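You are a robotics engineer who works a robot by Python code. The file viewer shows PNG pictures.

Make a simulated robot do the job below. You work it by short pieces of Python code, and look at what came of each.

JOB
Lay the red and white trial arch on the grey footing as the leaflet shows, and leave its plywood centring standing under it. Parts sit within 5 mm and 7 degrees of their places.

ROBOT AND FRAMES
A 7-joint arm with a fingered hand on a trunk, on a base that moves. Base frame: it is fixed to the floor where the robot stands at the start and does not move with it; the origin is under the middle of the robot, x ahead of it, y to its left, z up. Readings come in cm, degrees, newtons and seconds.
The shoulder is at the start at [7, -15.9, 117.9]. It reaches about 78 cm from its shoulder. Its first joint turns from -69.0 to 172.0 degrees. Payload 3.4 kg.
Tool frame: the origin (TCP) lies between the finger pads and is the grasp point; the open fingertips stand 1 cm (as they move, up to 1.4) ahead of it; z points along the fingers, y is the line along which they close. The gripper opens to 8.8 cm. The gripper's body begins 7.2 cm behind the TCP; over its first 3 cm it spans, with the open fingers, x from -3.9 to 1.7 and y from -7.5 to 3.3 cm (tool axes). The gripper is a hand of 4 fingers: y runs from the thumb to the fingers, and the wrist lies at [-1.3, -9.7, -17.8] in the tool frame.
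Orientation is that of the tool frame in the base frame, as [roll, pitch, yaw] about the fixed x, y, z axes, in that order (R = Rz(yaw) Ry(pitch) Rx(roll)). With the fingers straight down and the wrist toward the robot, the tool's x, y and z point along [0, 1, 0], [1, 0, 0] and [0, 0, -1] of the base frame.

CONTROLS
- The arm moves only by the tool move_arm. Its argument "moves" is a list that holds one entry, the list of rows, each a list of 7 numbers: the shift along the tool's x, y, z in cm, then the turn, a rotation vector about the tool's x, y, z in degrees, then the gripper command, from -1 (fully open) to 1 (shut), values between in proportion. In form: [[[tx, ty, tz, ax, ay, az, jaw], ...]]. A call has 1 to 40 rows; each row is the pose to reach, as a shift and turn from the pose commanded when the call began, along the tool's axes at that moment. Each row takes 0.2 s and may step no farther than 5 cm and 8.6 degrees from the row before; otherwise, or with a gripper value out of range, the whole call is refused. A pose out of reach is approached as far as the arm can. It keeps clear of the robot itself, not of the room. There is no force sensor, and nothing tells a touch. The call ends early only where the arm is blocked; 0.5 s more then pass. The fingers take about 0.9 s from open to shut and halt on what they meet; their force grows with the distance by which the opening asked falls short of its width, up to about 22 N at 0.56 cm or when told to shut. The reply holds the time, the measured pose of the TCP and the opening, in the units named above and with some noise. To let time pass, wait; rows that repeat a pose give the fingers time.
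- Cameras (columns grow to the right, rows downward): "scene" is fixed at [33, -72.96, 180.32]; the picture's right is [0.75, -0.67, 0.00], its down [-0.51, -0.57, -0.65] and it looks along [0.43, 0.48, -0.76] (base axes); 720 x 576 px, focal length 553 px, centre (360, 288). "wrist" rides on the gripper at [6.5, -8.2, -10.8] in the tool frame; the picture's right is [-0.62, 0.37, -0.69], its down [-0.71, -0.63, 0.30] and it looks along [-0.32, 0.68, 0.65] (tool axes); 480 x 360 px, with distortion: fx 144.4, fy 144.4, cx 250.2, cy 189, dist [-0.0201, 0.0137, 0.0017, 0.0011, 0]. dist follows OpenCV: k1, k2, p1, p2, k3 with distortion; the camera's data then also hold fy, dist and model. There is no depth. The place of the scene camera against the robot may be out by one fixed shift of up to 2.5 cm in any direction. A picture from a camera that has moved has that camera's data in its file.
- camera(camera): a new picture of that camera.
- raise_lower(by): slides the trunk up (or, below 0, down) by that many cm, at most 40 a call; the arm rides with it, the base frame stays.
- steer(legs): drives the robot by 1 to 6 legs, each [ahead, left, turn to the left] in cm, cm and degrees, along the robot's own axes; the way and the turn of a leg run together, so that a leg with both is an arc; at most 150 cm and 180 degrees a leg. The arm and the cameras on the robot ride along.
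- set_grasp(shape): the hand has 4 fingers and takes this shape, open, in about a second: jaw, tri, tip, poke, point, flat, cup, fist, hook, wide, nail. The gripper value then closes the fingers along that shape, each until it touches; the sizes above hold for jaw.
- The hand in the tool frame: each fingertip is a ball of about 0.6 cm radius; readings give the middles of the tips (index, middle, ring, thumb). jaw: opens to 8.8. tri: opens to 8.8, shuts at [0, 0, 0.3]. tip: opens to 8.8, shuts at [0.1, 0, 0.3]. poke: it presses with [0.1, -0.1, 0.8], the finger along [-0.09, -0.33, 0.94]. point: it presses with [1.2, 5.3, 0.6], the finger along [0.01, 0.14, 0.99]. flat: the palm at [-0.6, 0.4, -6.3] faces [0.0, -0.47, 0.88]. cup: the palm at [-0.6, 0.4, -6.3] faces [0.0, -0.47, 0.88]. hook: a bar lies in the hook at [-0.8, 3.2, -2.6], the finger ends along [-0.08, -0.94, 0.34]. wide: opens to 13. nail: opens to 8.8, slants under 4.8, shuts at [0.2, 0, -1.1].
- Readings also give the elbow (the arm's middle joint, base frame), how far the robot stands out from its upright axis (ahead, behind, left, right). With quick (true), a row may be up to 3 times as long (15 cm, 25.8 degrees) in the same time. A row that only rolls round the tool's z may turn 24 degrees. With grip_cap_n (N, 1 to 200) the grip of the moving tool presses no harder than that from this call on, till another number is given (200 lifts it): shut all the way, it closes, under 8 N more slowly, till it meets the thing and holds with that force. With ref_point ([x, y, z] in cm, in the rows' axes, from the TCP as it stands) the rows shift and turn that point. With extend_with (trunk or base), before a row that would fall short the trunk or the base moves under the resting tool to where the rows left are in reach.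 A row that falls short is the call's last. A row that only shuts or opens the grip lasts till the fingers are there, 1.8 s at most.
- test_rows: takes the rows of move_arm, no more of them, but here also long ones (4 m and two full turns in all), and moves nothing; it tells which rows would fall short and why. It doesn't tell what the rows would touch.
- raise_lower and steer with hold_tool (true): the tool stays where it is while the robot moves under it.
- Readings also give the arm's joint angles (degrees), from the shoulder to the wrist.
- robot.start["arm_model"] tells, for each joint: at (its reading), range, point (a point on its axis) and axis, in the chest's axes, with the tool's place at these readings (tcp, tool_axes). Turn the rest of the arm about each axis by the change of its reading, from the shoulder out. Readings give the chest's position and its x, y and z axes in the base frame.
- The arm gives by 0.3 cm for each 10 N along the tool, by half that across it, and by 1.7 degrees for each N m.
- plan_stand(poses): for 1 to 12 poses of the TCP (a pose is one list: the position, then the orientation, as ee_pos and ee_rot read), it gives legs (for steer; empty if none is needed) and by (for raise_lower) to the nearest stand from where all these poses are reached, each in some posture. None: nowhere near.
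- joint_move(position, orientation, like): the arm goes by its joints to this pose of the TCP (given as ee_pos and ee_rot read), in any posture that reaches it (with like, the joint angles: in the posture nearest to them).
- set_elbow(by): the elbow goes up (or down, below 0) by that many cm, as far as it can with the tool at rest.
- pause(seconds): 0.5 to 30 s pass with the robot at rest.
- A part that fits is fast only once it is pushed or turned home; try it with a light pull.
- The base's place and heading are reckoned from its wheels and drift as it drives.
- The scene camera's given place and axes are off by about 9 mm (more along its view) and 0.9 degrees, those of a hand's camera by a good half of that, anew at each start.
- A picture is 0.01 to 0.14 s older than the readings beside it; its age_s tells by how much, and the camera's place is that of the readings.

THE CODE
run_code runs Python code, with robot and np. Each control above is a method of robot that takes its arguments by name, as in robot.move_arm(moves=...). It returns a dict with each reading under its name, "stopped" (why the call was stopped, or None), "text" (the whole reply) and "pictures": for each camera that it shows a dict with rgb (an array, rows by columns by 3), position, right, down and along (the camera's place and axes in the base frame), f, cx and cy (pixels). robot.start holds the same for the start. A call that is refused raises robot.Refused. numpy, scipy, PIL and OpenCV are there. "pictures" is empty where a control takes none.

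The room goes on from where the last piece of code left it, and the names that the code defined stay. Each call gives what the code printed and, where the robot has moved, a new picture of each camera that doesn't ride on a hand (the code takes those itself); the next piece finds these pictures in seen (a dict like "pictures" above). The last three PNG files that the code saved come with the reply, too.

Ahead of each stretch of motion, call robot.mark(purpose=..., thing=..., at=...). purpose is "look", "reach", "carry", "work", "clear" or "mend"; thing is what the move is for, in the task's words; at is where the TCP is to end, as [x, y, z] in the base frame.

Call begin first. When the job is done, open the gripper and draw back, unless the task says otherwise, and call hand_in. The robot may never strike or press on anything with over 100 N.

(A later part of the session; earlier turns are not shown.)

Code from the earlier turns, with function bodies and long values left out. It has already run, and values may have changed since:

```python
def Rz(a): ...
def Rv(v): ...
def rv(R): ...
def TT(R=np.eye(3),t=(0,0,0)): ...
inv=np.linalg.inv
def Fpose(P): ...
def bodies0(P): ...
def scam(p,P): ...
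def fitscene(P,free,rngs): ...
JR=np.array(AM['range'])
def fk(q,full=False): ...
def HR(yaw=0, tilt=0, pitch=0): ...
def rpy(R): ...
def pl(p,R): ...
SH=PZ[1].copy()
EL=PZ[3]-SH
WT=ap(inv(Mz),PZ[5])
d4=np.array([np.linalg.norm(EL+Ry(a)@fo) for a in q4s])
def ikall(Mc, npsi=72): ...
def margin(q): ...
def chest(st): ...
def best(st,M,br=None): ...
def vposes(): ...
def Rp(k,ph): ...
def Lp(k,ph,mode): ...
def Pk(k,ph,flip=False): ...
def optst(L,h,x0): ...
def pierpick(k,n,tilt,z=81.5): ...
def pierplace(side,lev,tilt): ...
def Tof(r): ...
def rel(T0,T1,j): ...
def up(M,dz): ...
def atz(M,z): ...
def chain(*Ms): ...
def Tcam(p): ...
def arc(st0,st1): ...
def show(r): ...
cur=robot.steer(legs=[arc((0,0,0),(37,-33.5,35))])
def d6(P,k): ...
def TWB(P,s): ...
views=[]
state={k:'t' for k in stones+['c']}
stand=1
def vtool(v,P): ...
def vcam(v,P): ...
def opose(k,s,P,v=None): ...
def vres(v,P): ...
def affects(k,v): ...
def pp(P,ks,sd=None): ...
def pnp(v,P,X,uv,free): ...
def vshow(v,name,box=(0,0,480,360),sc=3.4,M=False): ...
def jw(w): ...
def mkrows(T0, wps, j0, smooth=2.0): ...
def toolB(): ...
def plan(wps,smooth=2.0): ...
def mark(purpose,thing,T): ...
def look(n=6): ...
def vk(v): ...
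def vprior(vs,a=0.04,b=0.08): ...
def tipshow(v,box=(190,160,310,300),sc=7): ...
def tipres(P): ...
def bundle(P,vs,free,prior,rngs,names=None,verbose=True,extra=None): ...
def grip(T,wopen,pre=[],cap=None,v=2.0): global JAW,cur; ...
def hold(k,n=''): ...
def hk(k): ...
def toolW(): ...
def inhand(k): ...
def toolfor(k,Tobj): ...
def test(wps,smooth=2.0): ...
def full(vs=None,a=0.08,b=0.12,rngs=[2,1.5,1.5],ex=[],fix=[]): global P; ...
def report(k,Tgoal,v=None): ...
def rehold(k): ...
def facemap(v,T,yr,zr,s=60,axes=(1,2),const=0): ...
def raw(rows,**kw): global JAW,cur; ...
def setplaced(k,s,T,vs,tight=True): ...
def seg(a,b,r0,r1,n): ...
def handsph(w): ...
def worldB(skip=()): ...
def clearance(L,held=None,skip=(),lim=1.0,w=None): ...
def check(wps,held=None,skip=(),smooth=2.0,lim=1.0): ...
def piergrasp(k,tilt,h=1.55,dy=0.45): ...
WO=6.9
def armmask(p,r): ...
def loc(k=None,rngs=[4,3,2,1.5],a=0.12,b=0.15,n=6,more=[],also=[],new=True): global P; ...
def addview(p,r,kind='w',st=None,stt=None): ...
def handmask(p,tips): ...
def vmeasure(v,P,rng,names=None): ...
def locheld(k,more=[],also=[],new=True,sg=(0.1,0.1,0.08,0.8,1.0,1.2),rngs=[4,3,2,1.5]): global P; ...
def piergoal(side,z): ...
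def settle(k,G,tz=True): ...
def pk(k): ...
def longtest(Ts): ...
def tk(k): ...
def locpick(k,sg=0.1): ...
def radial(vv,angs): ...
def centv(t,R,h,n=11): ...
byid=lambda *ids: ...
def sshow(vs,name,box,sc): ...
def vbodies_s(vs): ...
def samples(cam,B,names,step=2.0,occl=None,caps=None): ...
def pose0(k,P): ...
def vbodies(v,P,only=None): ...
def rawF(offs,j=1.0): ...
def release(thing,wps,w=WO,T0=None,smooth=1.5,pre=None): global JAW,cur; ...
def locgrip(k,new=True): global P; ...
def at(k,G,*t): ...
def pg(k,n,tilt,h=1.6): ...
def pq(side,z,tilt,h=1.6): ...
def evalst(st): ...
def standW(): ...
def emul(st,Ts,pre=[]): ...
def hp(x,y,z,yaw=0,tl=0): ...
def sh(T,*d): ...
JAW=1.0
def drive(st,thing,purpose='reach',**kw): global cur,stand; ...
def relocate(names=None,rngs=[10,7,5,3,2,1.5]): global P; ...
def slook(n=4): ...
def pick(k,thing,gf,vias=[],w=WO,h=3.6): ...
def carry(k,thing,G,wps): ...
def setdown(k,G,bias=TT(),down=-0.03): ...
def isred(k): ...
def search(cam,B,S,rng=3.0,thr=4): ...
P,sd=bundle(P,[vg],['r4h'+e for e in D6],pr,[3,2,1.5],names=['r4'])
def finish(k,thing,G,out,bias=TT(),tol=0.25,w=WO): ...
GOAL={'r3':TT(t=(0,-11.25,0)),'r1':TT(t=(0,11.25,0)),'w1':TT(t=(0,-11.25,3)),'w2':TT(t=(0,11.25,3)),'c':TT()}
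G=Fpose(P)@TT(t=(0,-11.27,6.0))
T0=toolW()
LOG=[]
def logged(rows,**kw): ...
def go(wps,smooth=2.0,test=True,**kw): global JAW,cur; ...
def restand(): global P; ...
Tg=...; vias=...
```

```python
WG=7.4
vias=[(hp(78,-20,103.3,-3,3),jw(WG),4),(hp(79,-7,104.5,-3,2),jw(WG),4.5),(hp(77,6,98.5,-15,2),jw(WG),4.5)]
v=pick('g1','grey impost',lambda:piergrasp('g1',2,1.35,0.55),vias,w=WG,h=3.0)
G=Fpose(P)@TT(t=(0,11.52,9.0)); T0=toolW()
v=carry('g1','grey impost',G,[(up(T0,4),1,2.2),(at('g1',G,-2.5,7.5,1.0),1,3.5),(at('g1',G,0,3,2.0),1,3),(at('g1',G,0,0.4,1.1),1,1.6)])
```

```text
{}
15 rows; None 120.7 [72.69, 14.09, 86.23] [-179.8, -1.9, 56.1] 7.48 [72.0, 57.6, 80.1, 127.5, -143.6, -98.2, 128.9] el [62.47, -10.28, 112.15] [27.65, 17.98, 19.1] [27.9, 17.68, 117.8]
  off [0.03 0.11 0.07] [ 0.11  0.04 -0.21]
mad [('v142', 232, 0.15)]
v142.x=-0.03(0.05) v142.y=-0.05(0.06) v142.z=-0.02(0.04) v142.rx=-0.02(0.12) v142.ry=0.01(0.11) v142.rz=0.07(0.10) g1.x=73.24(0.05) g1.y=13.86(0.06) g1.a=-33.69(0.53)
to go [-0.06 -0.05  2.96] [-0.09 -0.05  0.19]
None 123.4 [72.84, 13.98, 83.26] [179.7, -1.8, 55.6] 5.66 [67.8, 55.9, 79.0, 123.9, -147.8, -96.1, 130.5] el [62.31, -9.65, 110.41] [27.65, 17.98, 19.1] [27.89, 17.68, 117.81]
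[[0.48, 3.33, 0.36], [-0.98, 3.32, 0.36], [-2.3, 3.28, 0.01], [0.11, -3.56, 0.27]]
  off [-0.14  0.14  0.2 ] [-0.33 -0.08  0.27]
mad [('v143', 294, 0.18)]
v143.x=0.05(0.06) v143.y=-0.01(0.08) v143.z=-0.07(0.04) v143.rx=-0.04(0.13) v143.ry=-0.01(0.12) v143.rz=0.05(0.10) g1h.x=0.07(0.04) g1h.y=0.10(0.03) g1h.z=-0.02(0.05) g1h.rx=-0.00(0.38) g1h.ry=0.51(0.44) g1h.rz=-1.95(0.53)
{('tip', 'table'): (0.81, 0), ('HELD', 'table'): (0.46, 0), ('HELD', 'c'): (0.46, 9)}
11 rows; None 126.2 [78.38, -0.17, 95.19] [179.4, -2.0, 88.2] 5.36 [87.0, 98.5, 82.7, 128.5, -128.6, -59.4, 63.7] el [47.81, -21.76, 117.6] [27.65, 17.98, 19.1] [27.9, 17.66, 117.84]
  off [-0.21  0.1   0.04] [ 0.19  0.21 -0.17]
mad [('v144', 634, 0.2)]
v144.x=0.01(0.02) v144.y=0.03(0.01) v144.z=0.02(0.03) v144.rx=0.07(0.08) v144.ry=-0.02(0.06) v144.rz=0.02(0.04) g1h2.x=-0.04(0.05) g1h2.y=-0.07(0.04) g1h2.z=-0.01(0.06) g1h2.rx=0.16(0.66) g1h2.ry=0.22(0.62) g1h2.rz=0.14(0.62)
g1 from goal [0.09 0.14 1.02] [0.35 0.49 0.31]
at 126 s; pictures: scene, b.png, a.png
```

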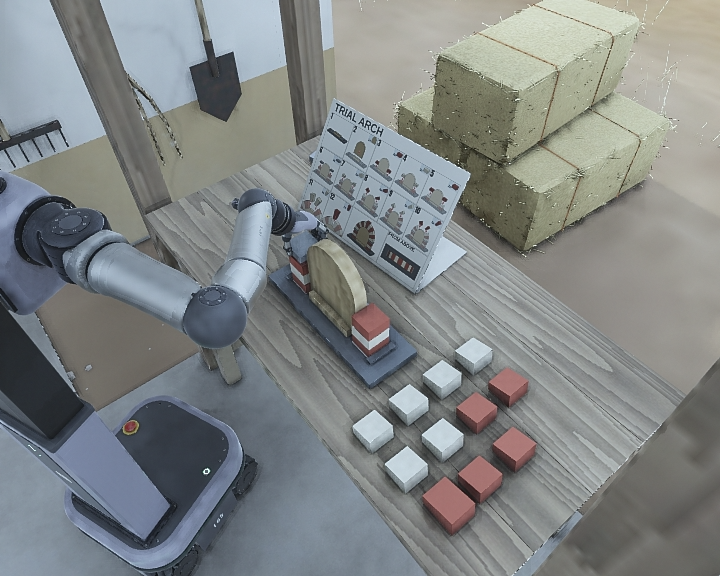

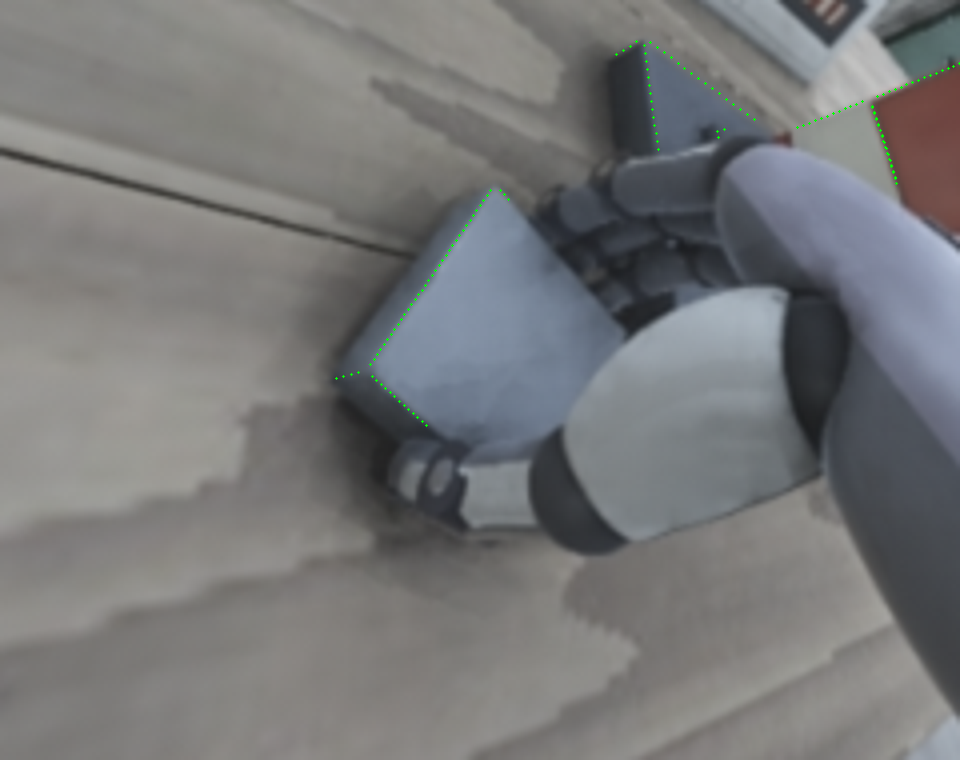

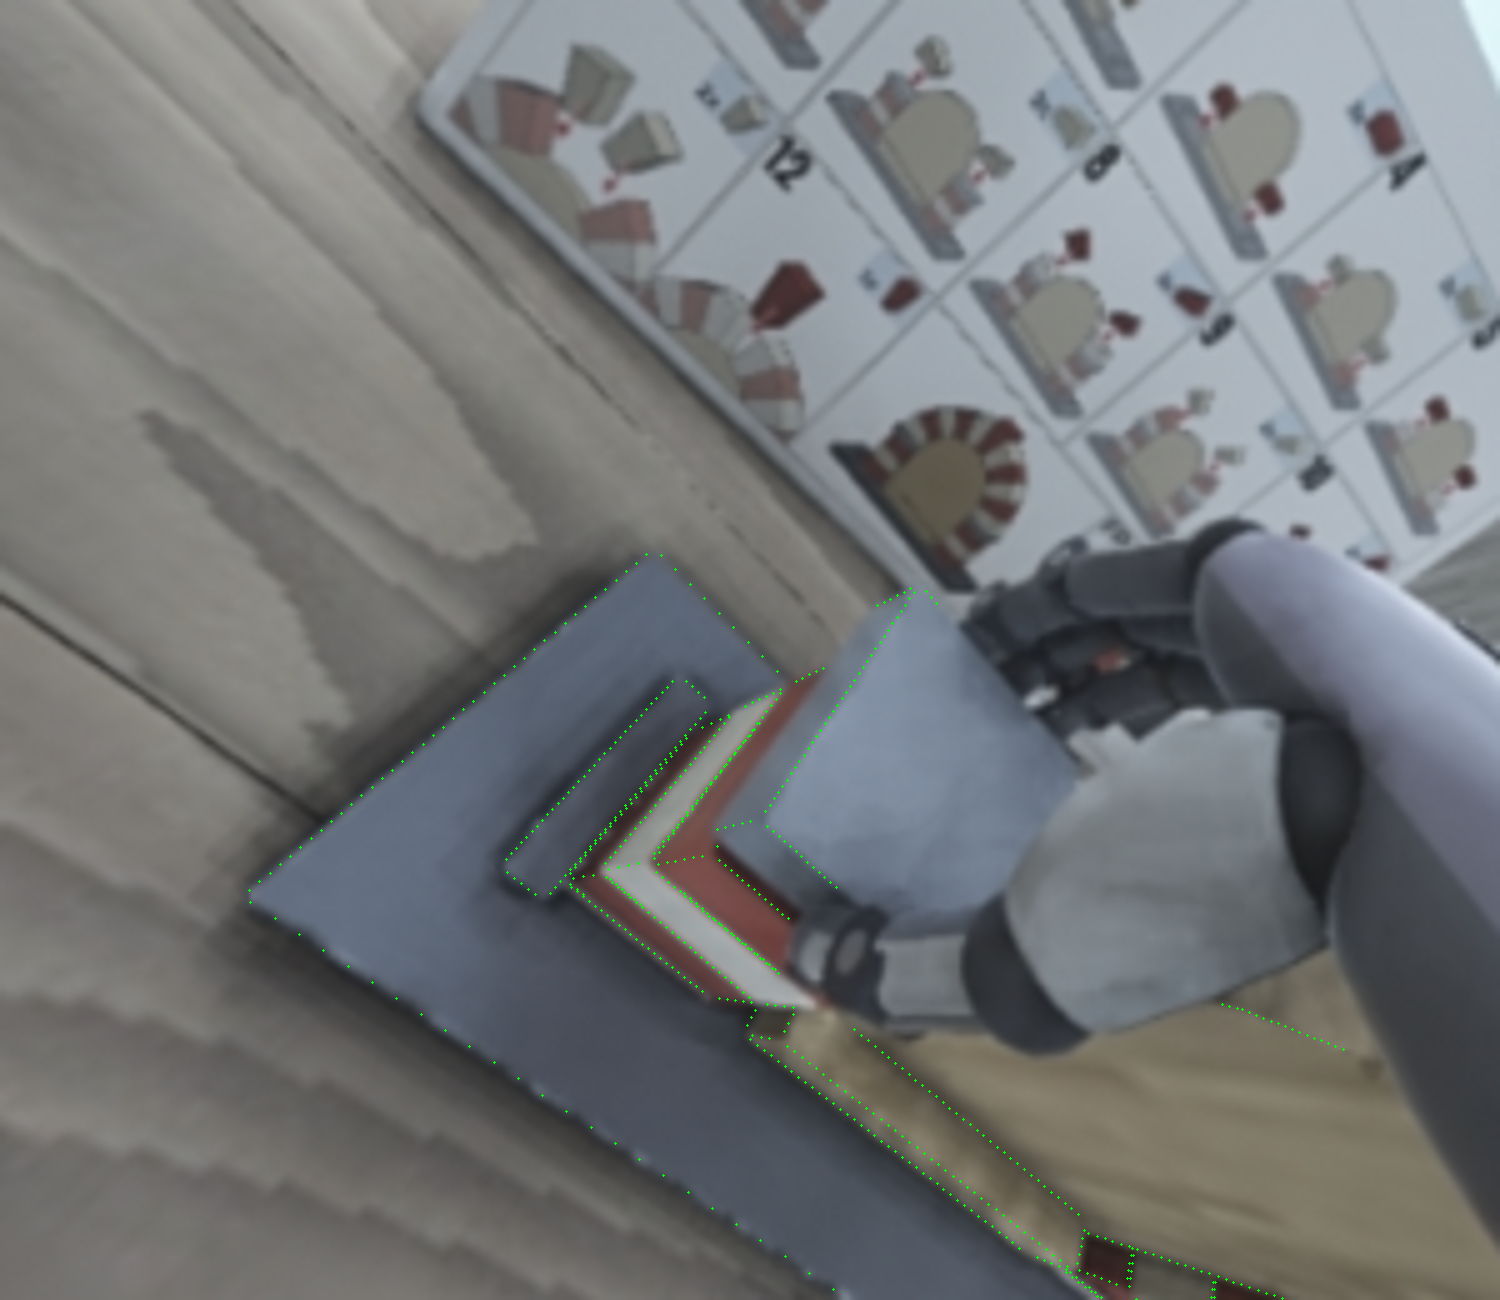

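```python
finish('g1','grey impost',G,[((0,0.3,2.2),1.8),((1,4,5),3)],w=WG)
def jac(q):
    M,ps,ax=fk(q,True); return M,np.r_[np.cross(ax,M[:3,3]-ps).T,ax.T]
def simrows(q,rows,Wt=np.ones(7),kn=0.0,qref=None,kl=0.0,sub=2,lim=25):
    q=np.array(q,float); T0=fk(q); out=[]; prev=np.zeros(6)
    for r in rows:
        for s in range(1,sub+1):
            x=prev+(np.array(r[:6])-prev)*s/sub; T=T0@TT(Rv(x[3:]),x[:3])
            for it in range(2):
                M,J=jac(q); e=np.r_[T[:3,3]-M[:3,3],np.radians(rv(T[:3,:3]@M[:3,:3].T))]
                Wi=np.diag(1/Wt); Jp=Wi@J.T@inv(J@Wi@J.T+1e-4*np.eye(6)); z=np.zeros(7)
                if it==0:
                    if qref is not None: z+=kn*np.radians(qref-q)/Wt
                    z+=kl*(np.clip(lim-(q-JR[:,0]),0,None)-np.clip(lim-(JR[:,1]-q),0,None))/lim/Wt
                q+=np.degrees(Jp@e+(np.eye(7)-Jp@J)@z)
        prev=np.array(r[:6]); out.append(q.copy())
    return np.array(out)
for q0,rows,q1 in LOG: print(len(rows),q0,'\n  real',q1,'\n  sim ',simrows(q0,rows)[-1].round(1))
```

```text
4 rows; None 127.4 [78.37, -0.28, 94.19] [179.0, -1.7, 87.7] 5.36 [86.2, 98.2, 81.2, 128.7, -131.5, -58.5, 66.0] el [47.73, -21.73, 117.07] [27.65, 17.98, 19.1] [27.9, 17.66, 117.84]
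  off [ 0.16 -0.05 -0.04] [0.05 0.08 0.09]
mad [('v145', 625, 0.24)]
v145.x=-0.06(0.02) v145.y=0.04(0.02) v145.z=0.00(0.03) v145.rx=0.04(0.09) v145.ry=-0.01(0.06) v145.rz=0.08(0.05) g1h3.x=0.00(0.06) g1h3.y=-0.01(0.04) g1h3.z=-0.01(0.06) g1h3.rx=-0.15(0.66) g1h3.ry=0.11(0.65) g1h3.rz=0.19(0.60)
g1 from goal [-0.02  0.09  0.01] [-0.09  0.21  0.04]
clear {}
None 130.0 [79.38, 3.69, 99.29] [179.0, -1.7, 87.7] 7.27 [91.8, 91.2, 86.4, 129.2, -124.9, -69.6, 66.9] el [50.83, -20.6, 117.81] [27.65, 17.98, 19.1] [27.89, 17.68, 117.84]
mad [('v146', 579, 0.19)]
v146.x=-0.11(0.03) v146.y=0.01(0.02) v146.z=-0.02(0.03) v146.rx=-0.10(0.06) v146.ry=0.07(0.06) v146.rz=-0.01(0.05) g1p.x=-0.15(0.04) g1p.y=0.10(0.04) g1p.z=-0.01(0.03) g1p.rx=0.00(0.15) g1p.ry=0.00(0.15) g1p.rz=0.15(0.67)
g1 from goal [-0.15  0.1  -0.01] [0.   0.   0.15]
5 [ 98.2 118.1  72.5  95.9 -86.7 -43.2  -1.9] 
  real [ 97.5 117.4  70.6  96.7 -88.7 -40.4   0.8] 
  sim  [ 97.7 117.7  70.4  96.8 -88.6 -40.3   0.6]
15 [ 97.  119.3  83.8  99.  -87.9 -53.    2. ] 
  real [  72.    57.6   80.1  127.5 -143.6  -98.2  128.9] 
  sim  [  70.5   57.5   81.3  127.2 -144.4  -98.6  128.6]
11 [  67.8   55.9   79.   123.9 -147.8  -96.1  130.5] 
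  real [  87.    98.5   82.7  128.5 -128.6  -59.4   63.7] 
  sim  [  83.3   98.6   86.1  128.9 -128.9  -59.3   64.5]
4 [  87.    98.5   82.7  128.5 -128.6  -59.4   63.7] 
  real [  86.2   98.2   81.2  128.7 -131.5  -58.5   66. ] 
  sim  [  86.    98.4   81.3  128.6 -131.7  -58.2   65.8]
at 130 s; pictures: scene, a.png, b.png
```

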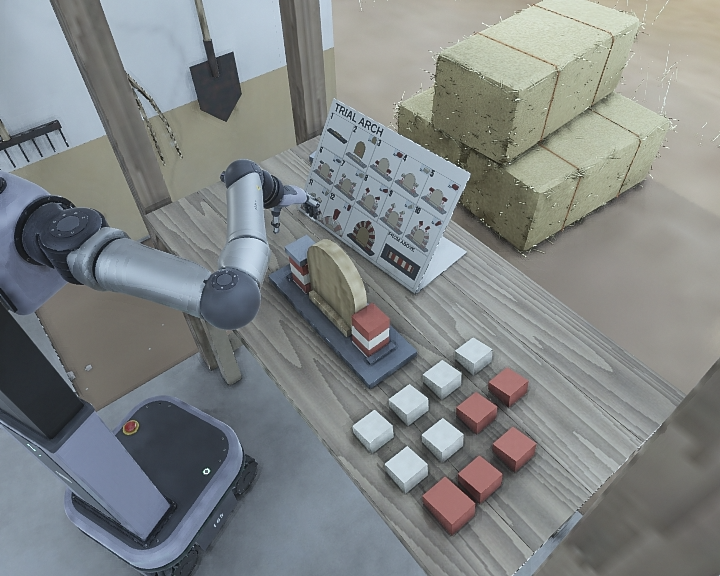

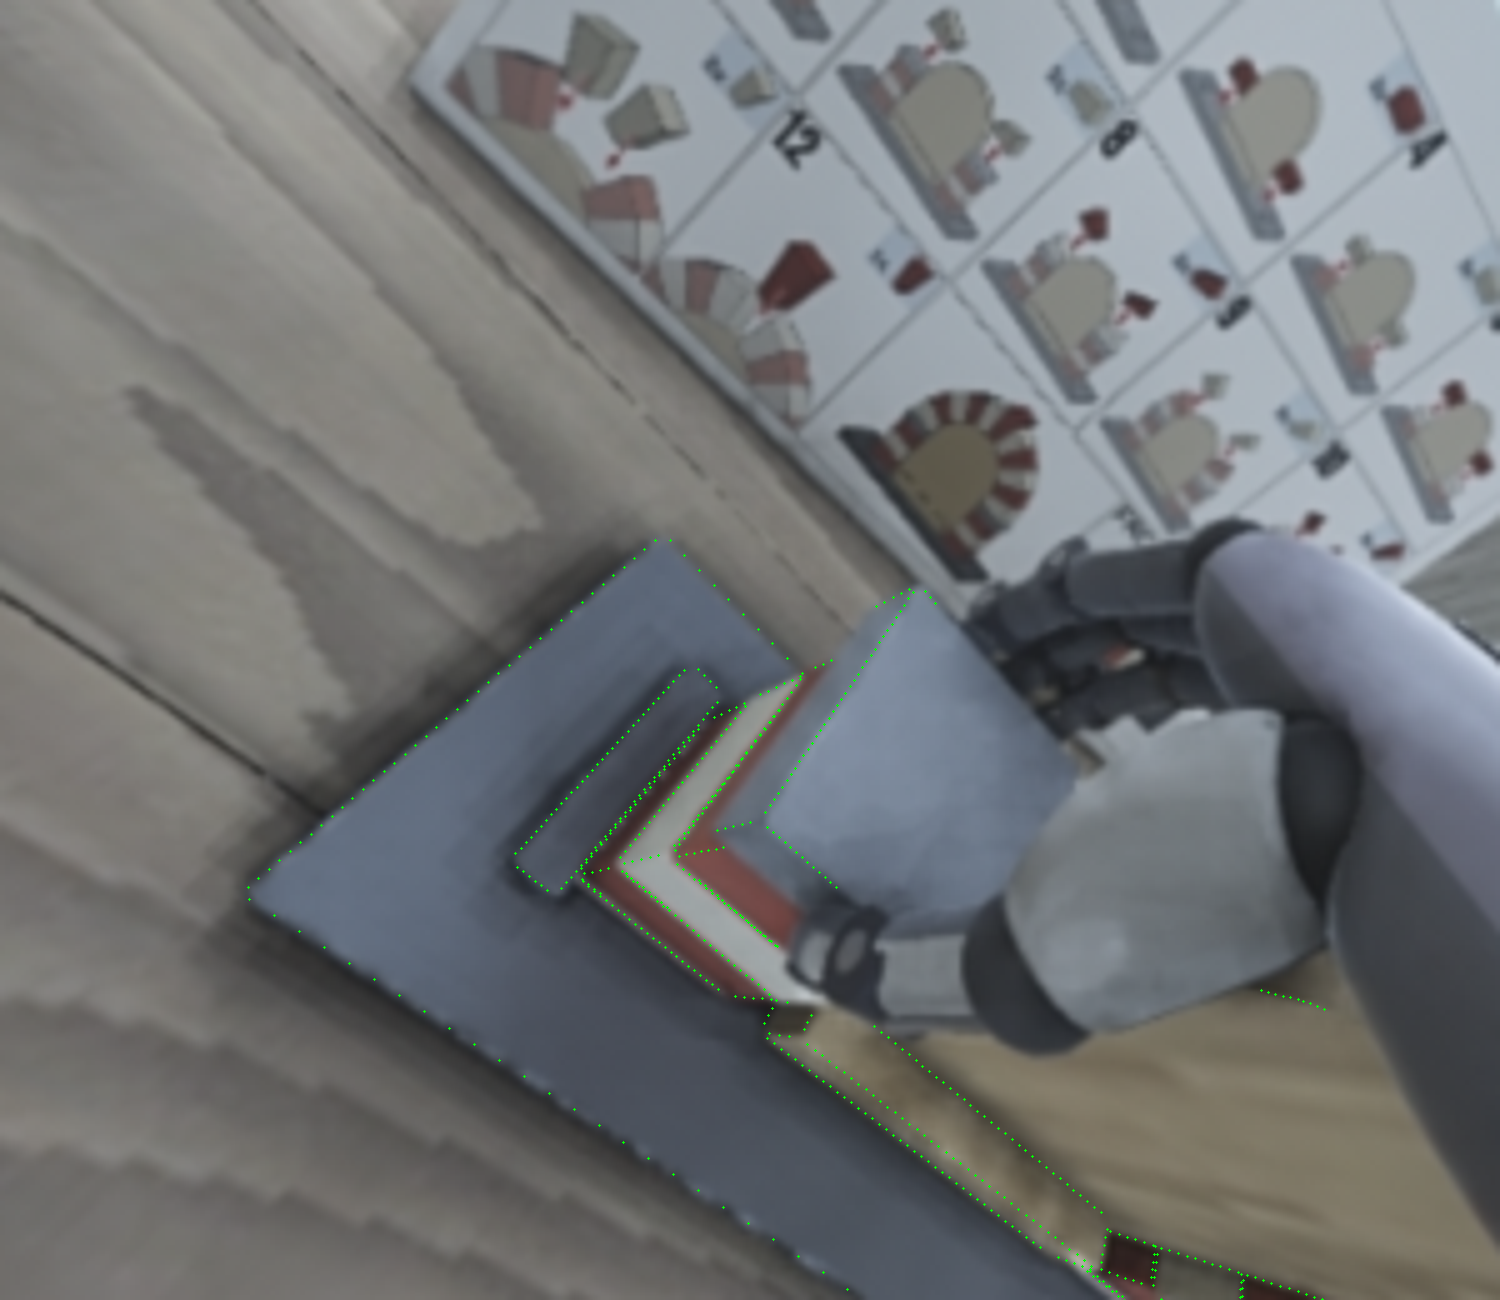

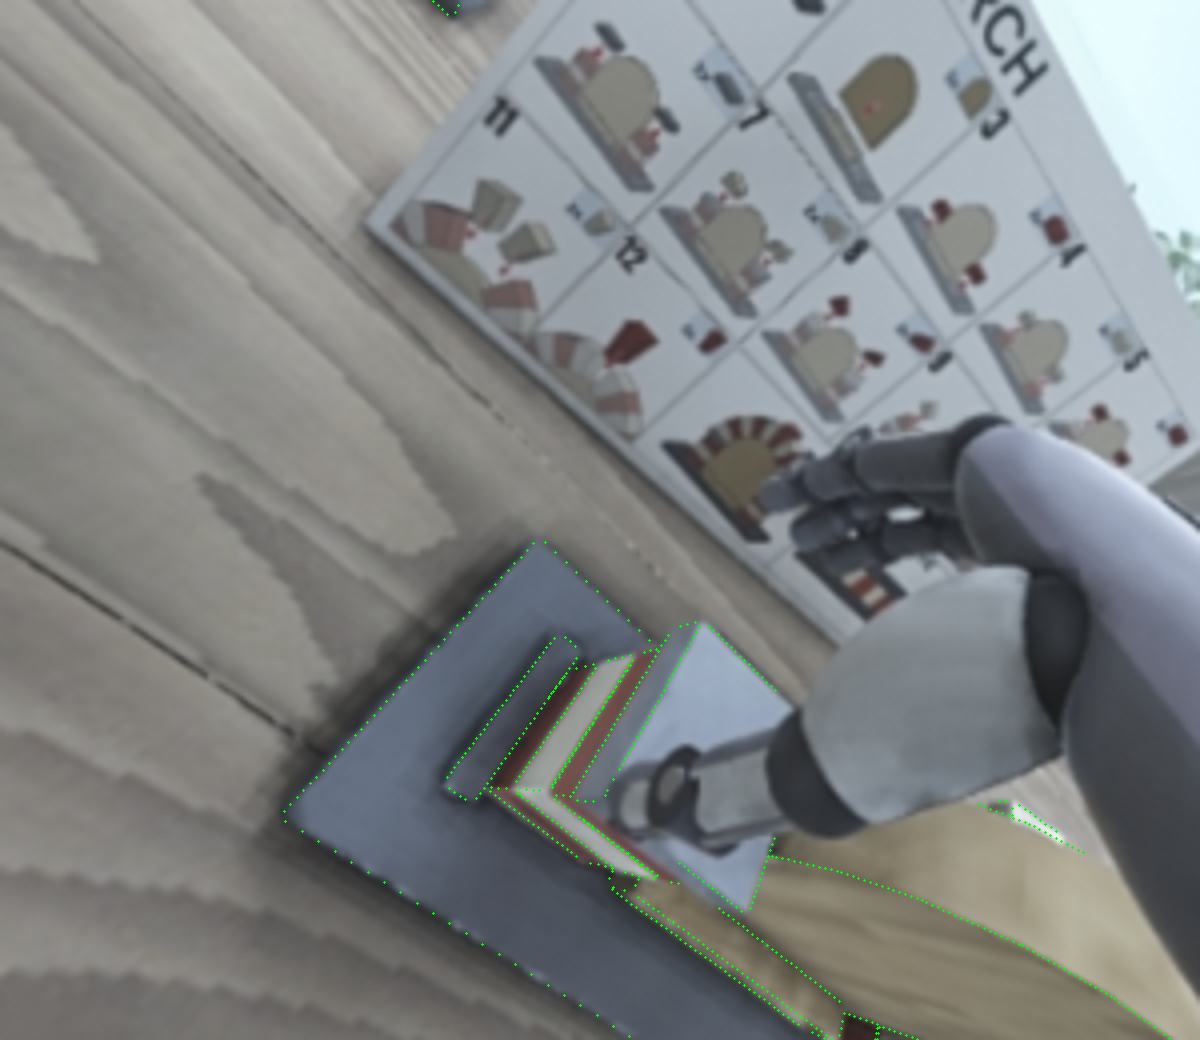

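```python
import inspect
print(state)
for k in ['g2','a1','a2','a3','a4','a5','a6','b1','b2','b3','b4','key']:
    try:
        T=pose0(k,P); print(k,T[:3,3],rv(T[:3,:3]))
    except Exception as e: print(k,e)
print({k:round(float(v),3) for k,v in P.items() if not k.startswith('v')})
print(cur['text'])
from PIL import Image
pic=robot.camera(camera='scene')['pictures']['scene']; Image.fromarray(pic['rgb']).resize((1440,1152),Image.LANCZOS).save('s.png')
```

```text
{'r1': 'p', 'r2': 'p', 'r3': 'p', 'r4': 'p', 'w1': 'p', 'w2': 'p', 'g1': 'p', 'a1': 't', 'a2': 't', 'a3': 't', 'a4': 't', 'a5': 't', 'a6': 't', 'b1': 't', 'b2': 't', 'b3': 't', 'b4': 't', 'key': 't', 'c': 'p', 'g2': 't'}
g2 [112.72  34.91  79.79] [ 0.    0.   11.56]
a1 [ 64.99 -38.36  79.79] [ 0.    0.   -3.45]
a2 [ 73.97 -38.91  79.79] [ 0.    0.   -3.17]
a3 [ 82.95 -39.44  79.79] [ 0.    0.   -3.19]
a4 [ 91.91 -39.97  79.79] [ 0.    0.   -3.25]
a5 [ 64.42 -47.85  79.79] [ 0.    0.   -3.49]
a6 [ 73.41 -48.37  79.79] [ 0.    0.   -3.29]
b1 [ 82.38 -48.92  79.79] [ 0.    0.   -3.28]
b2 [ 91.33 -49.45  79.79] [ 0.    0.   -3.41]
b3 [ 72.84 -57.85  79.79] [ 0.    0.   -3.36]
b4 [ 81.81 -58.38  79.79] [ 0.    0.   -3.21]
key [ 65.33 -57.24  79.79] [ 0.    0.   -3.06]
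{'r1.x': 65.327, 'r1.y': -19.871, 'r1.a': 14.002, 'r2.x': 63.768, 'r2.y': -29.309, 'r2.a': 5.592, 'r3.x': 92.717, 'r3.y': -27.576, 'r3.a': 1.757, 'r4.x': 68.513, 'r4.y': 38.329, 'r4.a': 87.519, 'w1.x': 110.798, 'w1.y': -52.685, 'w1.a': -5.067, 'w2.x': 91.682, 'w2.y': 35.652, 'w2.a': 47.328, 'g1.x': 73.239, 'g1.y': 13.855, 'g1.a': -33.695, 'a1.x': 64.985, 'a1.y': -38.363, 'a1.a': -3.446, 'a2.x': 73.972, 'a2.y': -38.907, 'a2.a': -3.172, 'a3.x': 82.947, 'a3.y': -39.44, 'a3.a': -3.188, 'a4.x': 91.911, 'a4.y': -39.971, 'a4.a': -3.245, 'a5.x': 64.422, 'a5.y': -47.845, 'a5.a': -3.489, 'a6.x': 73.41, 'a6.y': -48.368, 'a6.a': -3.292, 'b1.x': 82.377, 'b1.y': -48.918, 'b1.a': -3.28, 'b2.x': 91.333, 'b2.y': -49.447, 'b2.a': -3.406, 'b3.x': 72.844, 'b3.y': -57.85, 'b3.a': -3.359, 'b4.x': 81.806, 'b4.y': -58.383, 'b4.a': -3.205, 'key.x': 65.326, 'key.y': -57.239, 'key.a': -3.056, 'F.x': 78.574, 'F.y': -12.063, 'F.a': -3.365, 'F.D': 13.023, 'F.L': 37.903, 'F.H': 1.795, 'ra.L': 13.942, 'ra.w': 1.398, 'ra.h': 2.115, 'ra.g': 3.139, 'st.D': 6.944, 'st.w': 1.403, 'st.h': 0.745, 'st.y': 14.146, 'sq.D': 5.357, 'sq.i': 8.618, 'sq.o': 14.0, 'c.x': 102.158, 'c.y': -38.486, 'c.a': -9.883, 'c.t': 2.984, 'c.R': 8.416, 'c.h': 10.853, 'p.D': 5.468, 'p.L': 5.466, 'p.H': 2.99, 'g.D': 6.014, 'g.L': 5.985, 'g.H': 1.782, 'k.L': 7.21, 's.rx': 0.863, 's.ry': 0.612, 's.rz': 0.0, 's.x': 0.0, 's.y': 0.0, 's.z': -1.801, 'zt': 80.0, 'o1.x': 1.084, 'o1.y': -1.107, 'o.z': -2.202, 'o1.a': 0.288, 'o0.x': 0.647, 'o0.y': -0.406, 'o0.a': 0.068, 'w.rx': -0.647, 'w.ry': -0.112, 'w.rz': -0.26, 'w.x': 0.144, 'w.y': -0.968, 'w.z': 0.541, 'ch.x': 0.111, 'ch.y': -0.229, 'ch.z': 0.175, 'ch.rx': 0.245, 'ch.ry': -1.017, 'ch.rz': -0.612, 'ch2.x': 0.154, 'ch2.y': 0.028, 'ch2.z': -0.201, 'ch2.rx': 0.169, 'ch2.ry': 0.124, 'ch2.rz':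 -1.415, 'ch3.x': 0.208, 'ch3.y': -0.086, 'ch3.z': 1.562, 'ch3.rx': -0.249, 'ch3.ry': -1.345, 'ch3.rz': -0.445, 'ch4.x': 0.043, 'ch4.y': 0.055, 'ch4.z': -0.144, 'ch4.rx': 0.126, 'ch4.ry': -0.058, 'ch4.rz': 0.016, 'ch5.x': -0.23, 'ch5.y': -0.041, 'ch5.z': -0.046, 'ch5.rx': -0.025, 'ch5.ry': 1.042, 'ch5.rz': -0.767, 'ch6.x': -0.028, 'ch6.y': 0.013, 'ch6.z': 0.026, 'ch6.rx': 0.216, 'ch6.ry': 0.077, 'ch6.rz': 0.22, 'ch7.x': 0.053, 'ch7.y': 0.02, 'ch7.z': 0.019, 'ch7.rx': -0.069, 'ch7.ry': -0.227, 'ch7.rz': -0.234, 'cp0.x': -0.004, 'cp0.y': 0.061, 'cp0.z': 0.004, 'cp0.rx': 0.002, 'cp0.ry': -0.206, 'cp0.rz': -0.376, 'cp1.x': 0.075, 'cp1.y': 0.041, 'cp1.z': 0.005, 'cp1.rx': -0.004, 'cp1.ry': -0.201, 'cp1.rz': -0.46, 'cp.x': -0.04, 'cp.y': -0.023, 'cp.z': 0.002, 'cp.rx': 0.003, 'cp.ry': 0.178, 'cp.rz': 0.086, 'r3h.x': 0.037, 'r3h.y': 0.058, 'r3h.z': -0.013, 'r3h.rx': 0.012, 'r3h.ry': 0.268, 'r3h.rz': -1.582, 'r3h2.x': -0.028, 'r3h2.y': -0.06, 'r3h2.z': -0.006, 'r3h2.rx': 0.343, 'r3h2.ry': -0.112, 'r3h2.rz': 0.362, 'r3h3.x': 0.014, 'r3h3.y': 0.001, 'r3h3.z': 0.018, 'r3h3.rx': -0.031, 'r3h3.ry': 0.113, 'r3h3.rz': 0.123, 'r3p.x': 0.13, 'r3p.y': 0.013, 'r3p.z': 0.003, 'r3p.rx': 0.007, 'r3p.ry': -0.009, 'r3p.rz': -0.011, 'r1h.x': -0.13, 'r1h.y': 0.051, 'r1h.z': 0.022, 'r1h.rx': -0.023, 'r1h.ry': 0.166, 'r1h.rz': -1.192, 'r1h2.x': 0.004, 'r1h2.y': -0.06, 'r1h2.z': -0.008, 'r1h2.rx': 0.148, 'r1h2.ry': -0.063, 'r1h2.rz': 0.405, 'sink': 0.213, 'r1h3.x': -0.021, 'r1h3.y': -0.045, 'r1h3.z': 0.045, 'r1h3.rx': 0.336, 'r1h3.ry': 0.009, 'r1h3.rz': 0.45, 'r1h4.x': 0.002, 'r1h4.y': 0.058, 'r1h4.z': 0.008, 'r1h4.rx': 0.183, 'r1h4.ry': 0.041, 'r1h4.rz': -0.541, 'r1h5.x': -0.092, 'r1h5.y': 0.12, 'r1h5.z': -0.027, 'r1h5.rx': -0.219, 'r1h5.ry': -0.347, 'r1h5.rz': 0.02, 'r1h6.x': -0.055, 'r1h6.y': 0.058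, 'r1h6.z': 0.036, 'r1h6.rx': -0.33, 'r1h6.ry': -0.619, 'r1h6.rz': 0.188, 'r1p.x': 0.006, 'r1p.y': -0.1, 'r1p.z': 0.0, 'r1p.rx': 0.011, 'r1p.ry': 0.018, 'r1p.rz': -0.557, 'w1h.x': -0.14, 'w1h.y': 0.078, 'w1h.z': -0.027, 'w1h.rx': -0.297, 'w1h.ry': 0.285, 'w1h.rz': -1.149, 'w1h2.x': 0.006, 'w1h2.y': -0.091, 'w1h2.z': -0.057, 'w1h2.rx': 1.029, 'w1h2.ry': -0.063, 'w1h2.rz': -0.48, 'w1h3.x': 0.017, 'w1h3.y': -0.02, 'w1h3.z': 0.003, 'w1h3.rx': -0.348, 'w1h3.ry': -0.095, 'w1h3.rz': -0.063, 'w1p.x': 0.03, 'w1p.y': -0.007, 'w1p.z': 0.007, 'w1p.rx': -0.003, 'w1p.ry': 0.001, 'w1p.rz': 1.142, 'g2.x': 112.72, 'g2.y': 34.907, 'g2.a': 11.558, 'o2.x': 1.101, 'o2.y': 0.223, 'o2.a': 0.469, 'w2h.x': -0.229, 'w2h.y': -0.106, 'w2h.z': 0.015, 'w2h.rx': 0.095, 'w2h.ry': 0.102, 'w2h.rz': -0.316, 'w2h2.x': 0.003, 'w2h2.y': -0.072, 'w2h2.z': -0.035, 'w2h2.rx': 0.173, 'w2h2.ry': -0.224, 'w2h2.rz': -0.566, 'w2h3.x': 0.016, 'w2h3.y': -0.019, 'w2h3.z': -0.023, 'w2h3.rx': 0.212, 'w2h3.ry': -0.107, 'w2h3.rz': -0.207, 'w2p.x': -0.04, 'w2p.y': -0.016, 'w2p.z': -0.005, 'w2p.rx': -0.01, 'w2p.ry': 0.005, 'w2p.rz': -1.1, 'r4h.x': -0.165, 'r4h.y': -0.063, 'r4h.z': -0.001, 'r4h.rx': 0.07, 'r4h.ry': 0.228, 'r4h.rz': -2.418, 'r4h2.x': 0.015, 'r4h2.y': -0.073, 'r4h2.z': -0.002, 'r4h2.rx': -0.002, 'r4h2.ry': 0.257, 'r4h2.rz': 0.503, 'r4h3.x': 0.026, 'r4h3.y': -0.042, 'r4h3.z': -0.021, 'r4h3.rx': -0.367, 'r4h3.ry': 0.16, 'r4h3.rz': 0.121, 'r4p.x': -0.031, 'r4p.y': 0.003, 'r4p.z': -0.011, 'r4p.rx': -0.012, 'r4p.ry': -0.006, 'r4p.rz': 0.353, 'r2h.x': -0.033, 'r2h.y': 0.017, 'r2h.z': -0.009, 'r2h.rx': -0.068, 'r2h.ry': 0.214, 'r2h.rz': -1.859, 'r2h2.x': 0.003, 'r2h2.y': -0.112, 'r2h2.z': -0.016, 'r2h2.rx': 0.159, 'r2h2.ry': 0.232, 'r2h2.rz': 0.497, 'o2.z': 0.003, 'r2h3.x': 0.009, 'r2h3.y': -0.003, 'r2h3.z': -0.009, 'r2h3.rx':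 -0.016, 'r2h3.ry': 0.171, 'r2h3.rz': -0.363, 'r2p.x': 0.104, 'r2p.y': 0.081, 'r2p.z': -0.007, 'r2p.rx': -0.001, 'r2p.ry': 0.005, 'r2p.rz': 0.472, 'g1h.x': 0.066, 'g1h.y': 0.096, 'g1h.z': -0.025, 'g1h.rx': -0.001, 'g1h.ry': 0.512, 'g1h.rz': -1.949, 'g1h2.x': -0.042, 'g1h2.y': -0.074, 'g1h2.z': -0.015, 'g1h2.rx': 0.163, 'g1h2.ry': 0.224, 'g1h2.rz': 0.145, 'g1h3.x': 0.001, 'g1h3.y': -0.006, 'g1h3.z': -0.005, 'g1h3.rx': -0.155, 'g1h3.ry': 0.114, 'g1h3.rz': 0.195, 'g1p.x': -0.154, 'g1p.y': 0.104, 'g1p.z': -0.008, 'g1p.rx': 0.001, 'g1p.ry': 0.001, 'g1p.rz': 0.15}
clock: 130.0
ee_pos: [79.38, 3.69, 99.29]
ee_rot: [179.0, -1.7, 87.7]
gripper_width: 7.27
shape: jaw
fingertips: [[0.5, 4.23, 0.27], [-1.0, 4.21, 0.25], [-2.34, 4.27, -0.06], [-0.07, -4.37, 0.17]]
joint angles: [91.8, 91.2, 86.4, 129.2, -124.9, -69.6, 66.9]
elbow: [50.83, -20.6, 117.81]
joints allow a turn about the tool's z of: [110.0, -220.0]
trunk travel left (down, up): [-80.1, 3.9]
robot x, y, heading: [27.65, 17.98, 19.1]
stands out: [49.6, 25.0, 25.2, 50.5]
chest position: [27.89, 17.68, 117.84]
chest axes: [[0.9436, 0.331, 0.0], [-0.331, 0.9436, 0.0017], [0.0006, -0.0016, 1.0]]
at 130 s; pictures: s.png
```

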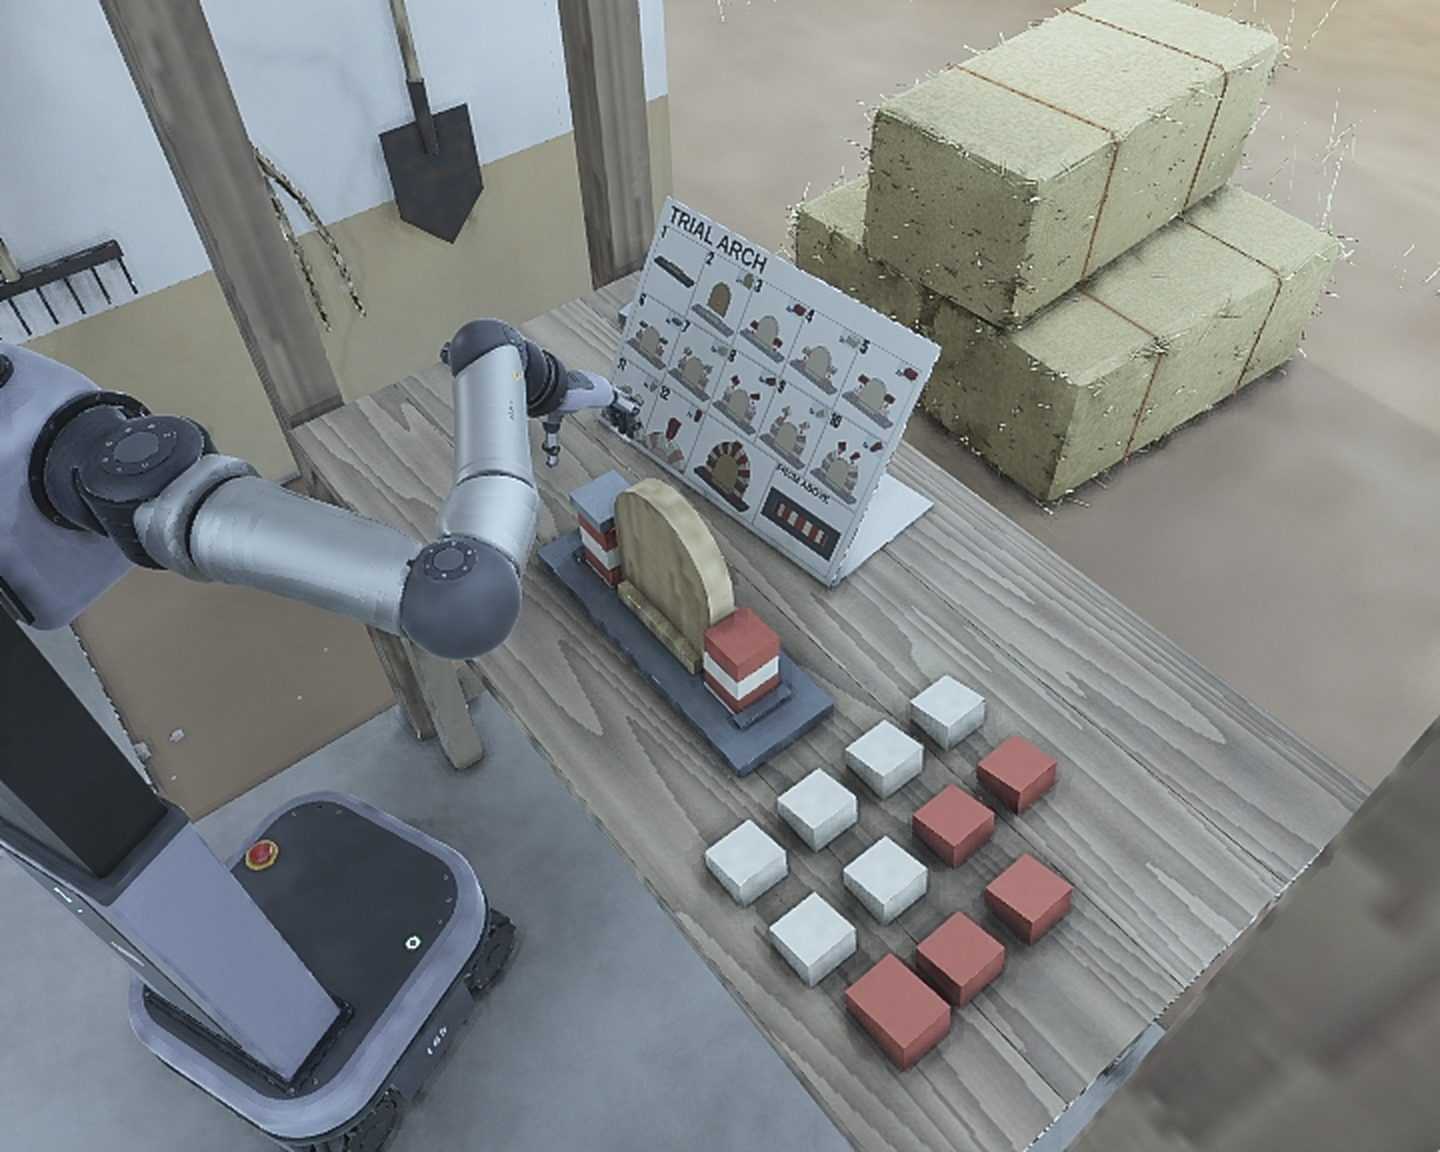

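```python
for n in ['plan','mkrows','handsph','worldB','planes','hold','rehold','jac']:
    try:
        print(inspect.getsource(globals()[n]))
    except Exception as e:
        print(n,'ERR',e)
print(JR,SH,WT,EL,d4[0],d4[-1])
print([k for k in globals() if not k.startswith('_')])
vshow(views[-1],'a.png')
```

```text
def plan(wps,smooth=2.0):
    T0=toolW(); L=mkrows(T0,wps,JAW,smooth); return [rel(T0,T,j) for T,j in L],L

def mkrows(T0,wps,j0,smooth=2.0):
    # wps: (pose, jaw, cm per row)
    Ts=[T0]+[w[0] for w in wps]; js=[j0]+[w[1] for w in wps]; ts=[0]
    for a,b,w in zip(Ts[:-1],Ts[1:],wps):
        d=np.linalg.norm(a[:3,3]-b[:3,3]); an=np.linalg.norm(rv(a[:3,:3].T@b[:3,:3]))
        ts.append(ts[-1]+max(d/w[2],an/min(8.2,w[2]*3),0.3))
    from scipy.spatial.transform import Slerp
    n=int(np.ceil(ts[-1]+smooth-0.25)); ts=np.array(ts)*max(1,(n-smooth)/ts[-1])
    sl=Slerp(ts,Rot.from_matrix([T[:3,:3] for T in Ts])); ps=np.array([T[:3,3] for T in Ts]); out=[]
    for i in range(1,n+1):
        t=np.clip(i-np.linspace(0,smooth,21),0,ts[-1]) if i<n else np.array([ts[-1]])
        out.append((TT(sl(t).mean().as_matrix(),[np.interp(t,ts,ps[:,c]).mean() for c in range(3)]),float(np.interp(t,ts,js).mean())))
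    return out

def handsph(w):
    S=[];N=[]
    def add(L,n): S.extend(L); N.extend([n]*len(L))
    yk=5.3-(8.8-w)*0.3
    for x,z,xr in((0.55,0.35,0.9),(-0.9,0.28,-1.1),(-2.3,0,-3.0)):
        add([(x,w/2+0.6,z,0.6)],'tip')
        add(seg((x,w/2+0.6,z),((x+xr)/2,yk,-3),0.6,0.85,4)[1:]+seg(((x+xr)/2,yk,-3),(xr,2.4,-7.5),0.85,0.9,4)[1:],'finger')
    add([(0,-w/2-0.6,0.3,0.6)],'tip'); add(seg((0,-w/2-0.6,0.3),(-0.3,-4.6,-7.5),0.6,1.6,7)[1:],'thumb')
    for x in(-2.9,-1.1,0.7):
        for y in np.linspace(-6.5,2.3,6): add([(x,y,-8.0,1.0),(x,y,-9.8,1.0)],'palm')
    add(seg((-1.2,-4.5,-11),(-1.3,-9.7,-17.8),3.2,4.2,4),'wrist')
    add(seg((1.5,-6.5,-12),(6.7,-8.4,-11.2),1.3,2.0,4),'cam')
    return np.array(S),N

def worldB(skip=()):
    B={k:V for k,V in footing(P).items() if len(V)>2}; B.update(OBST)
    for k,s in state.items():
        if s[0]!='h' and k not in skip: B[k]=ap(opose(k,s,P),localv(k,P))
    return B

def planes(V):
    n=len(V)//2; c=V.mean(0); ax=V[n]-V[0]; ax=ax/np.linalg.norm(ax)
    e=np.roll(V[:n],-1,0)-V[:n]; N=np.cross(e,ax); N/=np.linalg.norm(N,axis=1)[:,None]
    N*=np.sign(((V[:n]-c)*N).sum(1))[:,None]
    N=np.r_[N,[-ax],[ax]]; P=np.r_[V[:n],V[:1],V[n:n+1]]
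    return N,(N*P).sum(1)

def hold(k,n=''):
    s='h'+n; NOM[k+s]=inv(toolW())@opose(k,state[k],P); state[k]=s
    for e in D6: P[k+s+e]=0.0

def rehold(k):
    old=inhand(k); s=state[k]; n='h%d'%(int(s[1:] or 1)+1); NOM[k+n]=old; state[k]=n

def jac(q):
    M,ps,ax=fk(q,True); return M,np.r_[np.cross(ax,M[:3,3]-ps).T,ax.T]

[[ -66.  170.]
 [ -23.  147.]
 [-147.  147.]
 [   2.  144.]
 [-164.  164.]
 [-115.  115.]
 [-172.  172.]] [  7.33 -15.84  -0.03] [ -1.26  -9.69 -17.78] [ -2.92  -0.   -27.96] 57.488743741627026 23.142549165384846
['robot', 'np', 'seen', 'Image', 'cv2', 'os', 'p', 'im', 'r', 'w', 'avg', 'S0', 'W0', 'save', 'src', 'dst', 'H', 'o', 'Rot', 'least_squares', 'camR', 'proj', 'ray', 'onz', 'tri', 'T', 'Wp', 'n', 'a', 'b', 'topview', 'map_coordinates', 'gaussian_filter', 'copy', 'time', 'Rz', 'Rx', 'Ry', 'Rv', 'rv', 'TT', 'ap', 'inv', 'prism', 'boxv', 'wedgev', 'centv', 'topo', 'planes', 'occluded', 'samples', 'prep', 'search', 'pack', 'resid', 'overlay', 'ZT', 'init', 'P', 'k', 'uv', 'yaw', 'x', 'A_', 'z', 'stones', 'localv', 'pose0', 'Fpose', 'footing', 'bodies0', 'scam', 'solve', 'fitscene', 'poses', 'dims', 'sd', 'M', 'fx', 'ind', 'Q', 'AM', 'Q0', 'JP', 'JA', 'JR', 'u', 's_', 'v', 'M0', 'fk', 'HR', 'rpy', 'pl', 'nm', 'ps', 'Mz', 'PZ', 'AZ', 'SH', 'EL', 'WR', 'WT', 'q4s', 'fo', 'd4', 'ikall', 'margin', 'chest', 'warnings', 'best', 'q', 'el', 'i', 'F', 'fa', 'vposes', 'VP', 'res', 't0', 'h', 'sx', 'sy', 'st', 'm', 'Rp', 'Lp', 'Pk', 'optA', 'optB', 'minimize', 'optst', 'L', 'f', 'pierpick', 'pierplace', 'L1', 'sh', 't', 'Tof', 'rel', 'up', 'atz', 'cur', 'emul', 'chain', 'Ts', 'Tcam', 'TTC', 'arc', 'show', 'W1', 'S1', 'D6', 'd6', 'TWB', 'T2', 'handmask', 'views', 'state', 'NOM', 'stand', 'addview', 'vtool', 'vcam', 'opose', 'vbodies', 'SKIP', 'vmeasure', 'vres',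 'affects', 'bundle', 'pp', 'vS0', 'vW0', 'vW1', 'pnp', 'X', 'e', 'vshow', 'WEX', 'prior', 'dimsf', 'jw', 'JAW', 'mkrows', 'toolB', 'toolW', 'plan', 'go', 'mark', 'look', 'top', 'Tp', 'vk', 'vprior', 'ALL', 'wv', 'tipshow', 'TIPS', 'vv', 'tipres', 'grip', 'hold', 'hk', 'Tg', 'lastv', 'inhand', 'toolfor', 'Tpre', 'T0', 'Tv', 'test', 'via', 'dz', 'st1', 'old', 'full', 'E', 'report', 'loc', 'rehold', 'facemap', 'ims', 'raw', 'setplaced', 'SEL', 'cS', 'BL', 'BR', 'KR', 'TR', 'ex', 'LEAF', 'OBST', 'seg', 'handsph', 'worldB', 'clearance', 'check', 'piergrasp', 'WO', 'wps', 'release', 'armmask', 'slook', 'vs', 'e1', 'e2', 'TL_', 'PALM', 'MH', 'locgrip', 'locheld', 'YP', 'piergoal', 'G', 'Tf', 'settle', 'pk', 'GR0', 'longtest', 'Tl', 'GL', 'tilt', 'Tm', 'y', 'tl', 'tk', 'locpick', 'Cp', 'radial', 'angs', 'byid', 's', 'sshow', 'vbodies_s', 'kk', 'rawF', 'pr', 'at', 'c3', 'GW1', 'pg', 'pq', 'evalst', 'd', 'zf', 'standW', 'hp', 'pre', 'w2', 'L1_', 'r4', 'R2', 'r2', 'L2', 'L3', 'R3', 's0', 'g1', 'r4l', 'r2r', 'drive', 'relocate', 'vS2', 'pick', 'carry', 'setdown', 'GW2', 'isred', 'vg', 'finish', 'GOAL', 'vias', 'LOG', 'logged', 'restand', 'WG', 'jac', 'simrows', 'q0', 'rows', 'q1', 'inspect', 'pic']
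at 130 s; pictures: a.png
```

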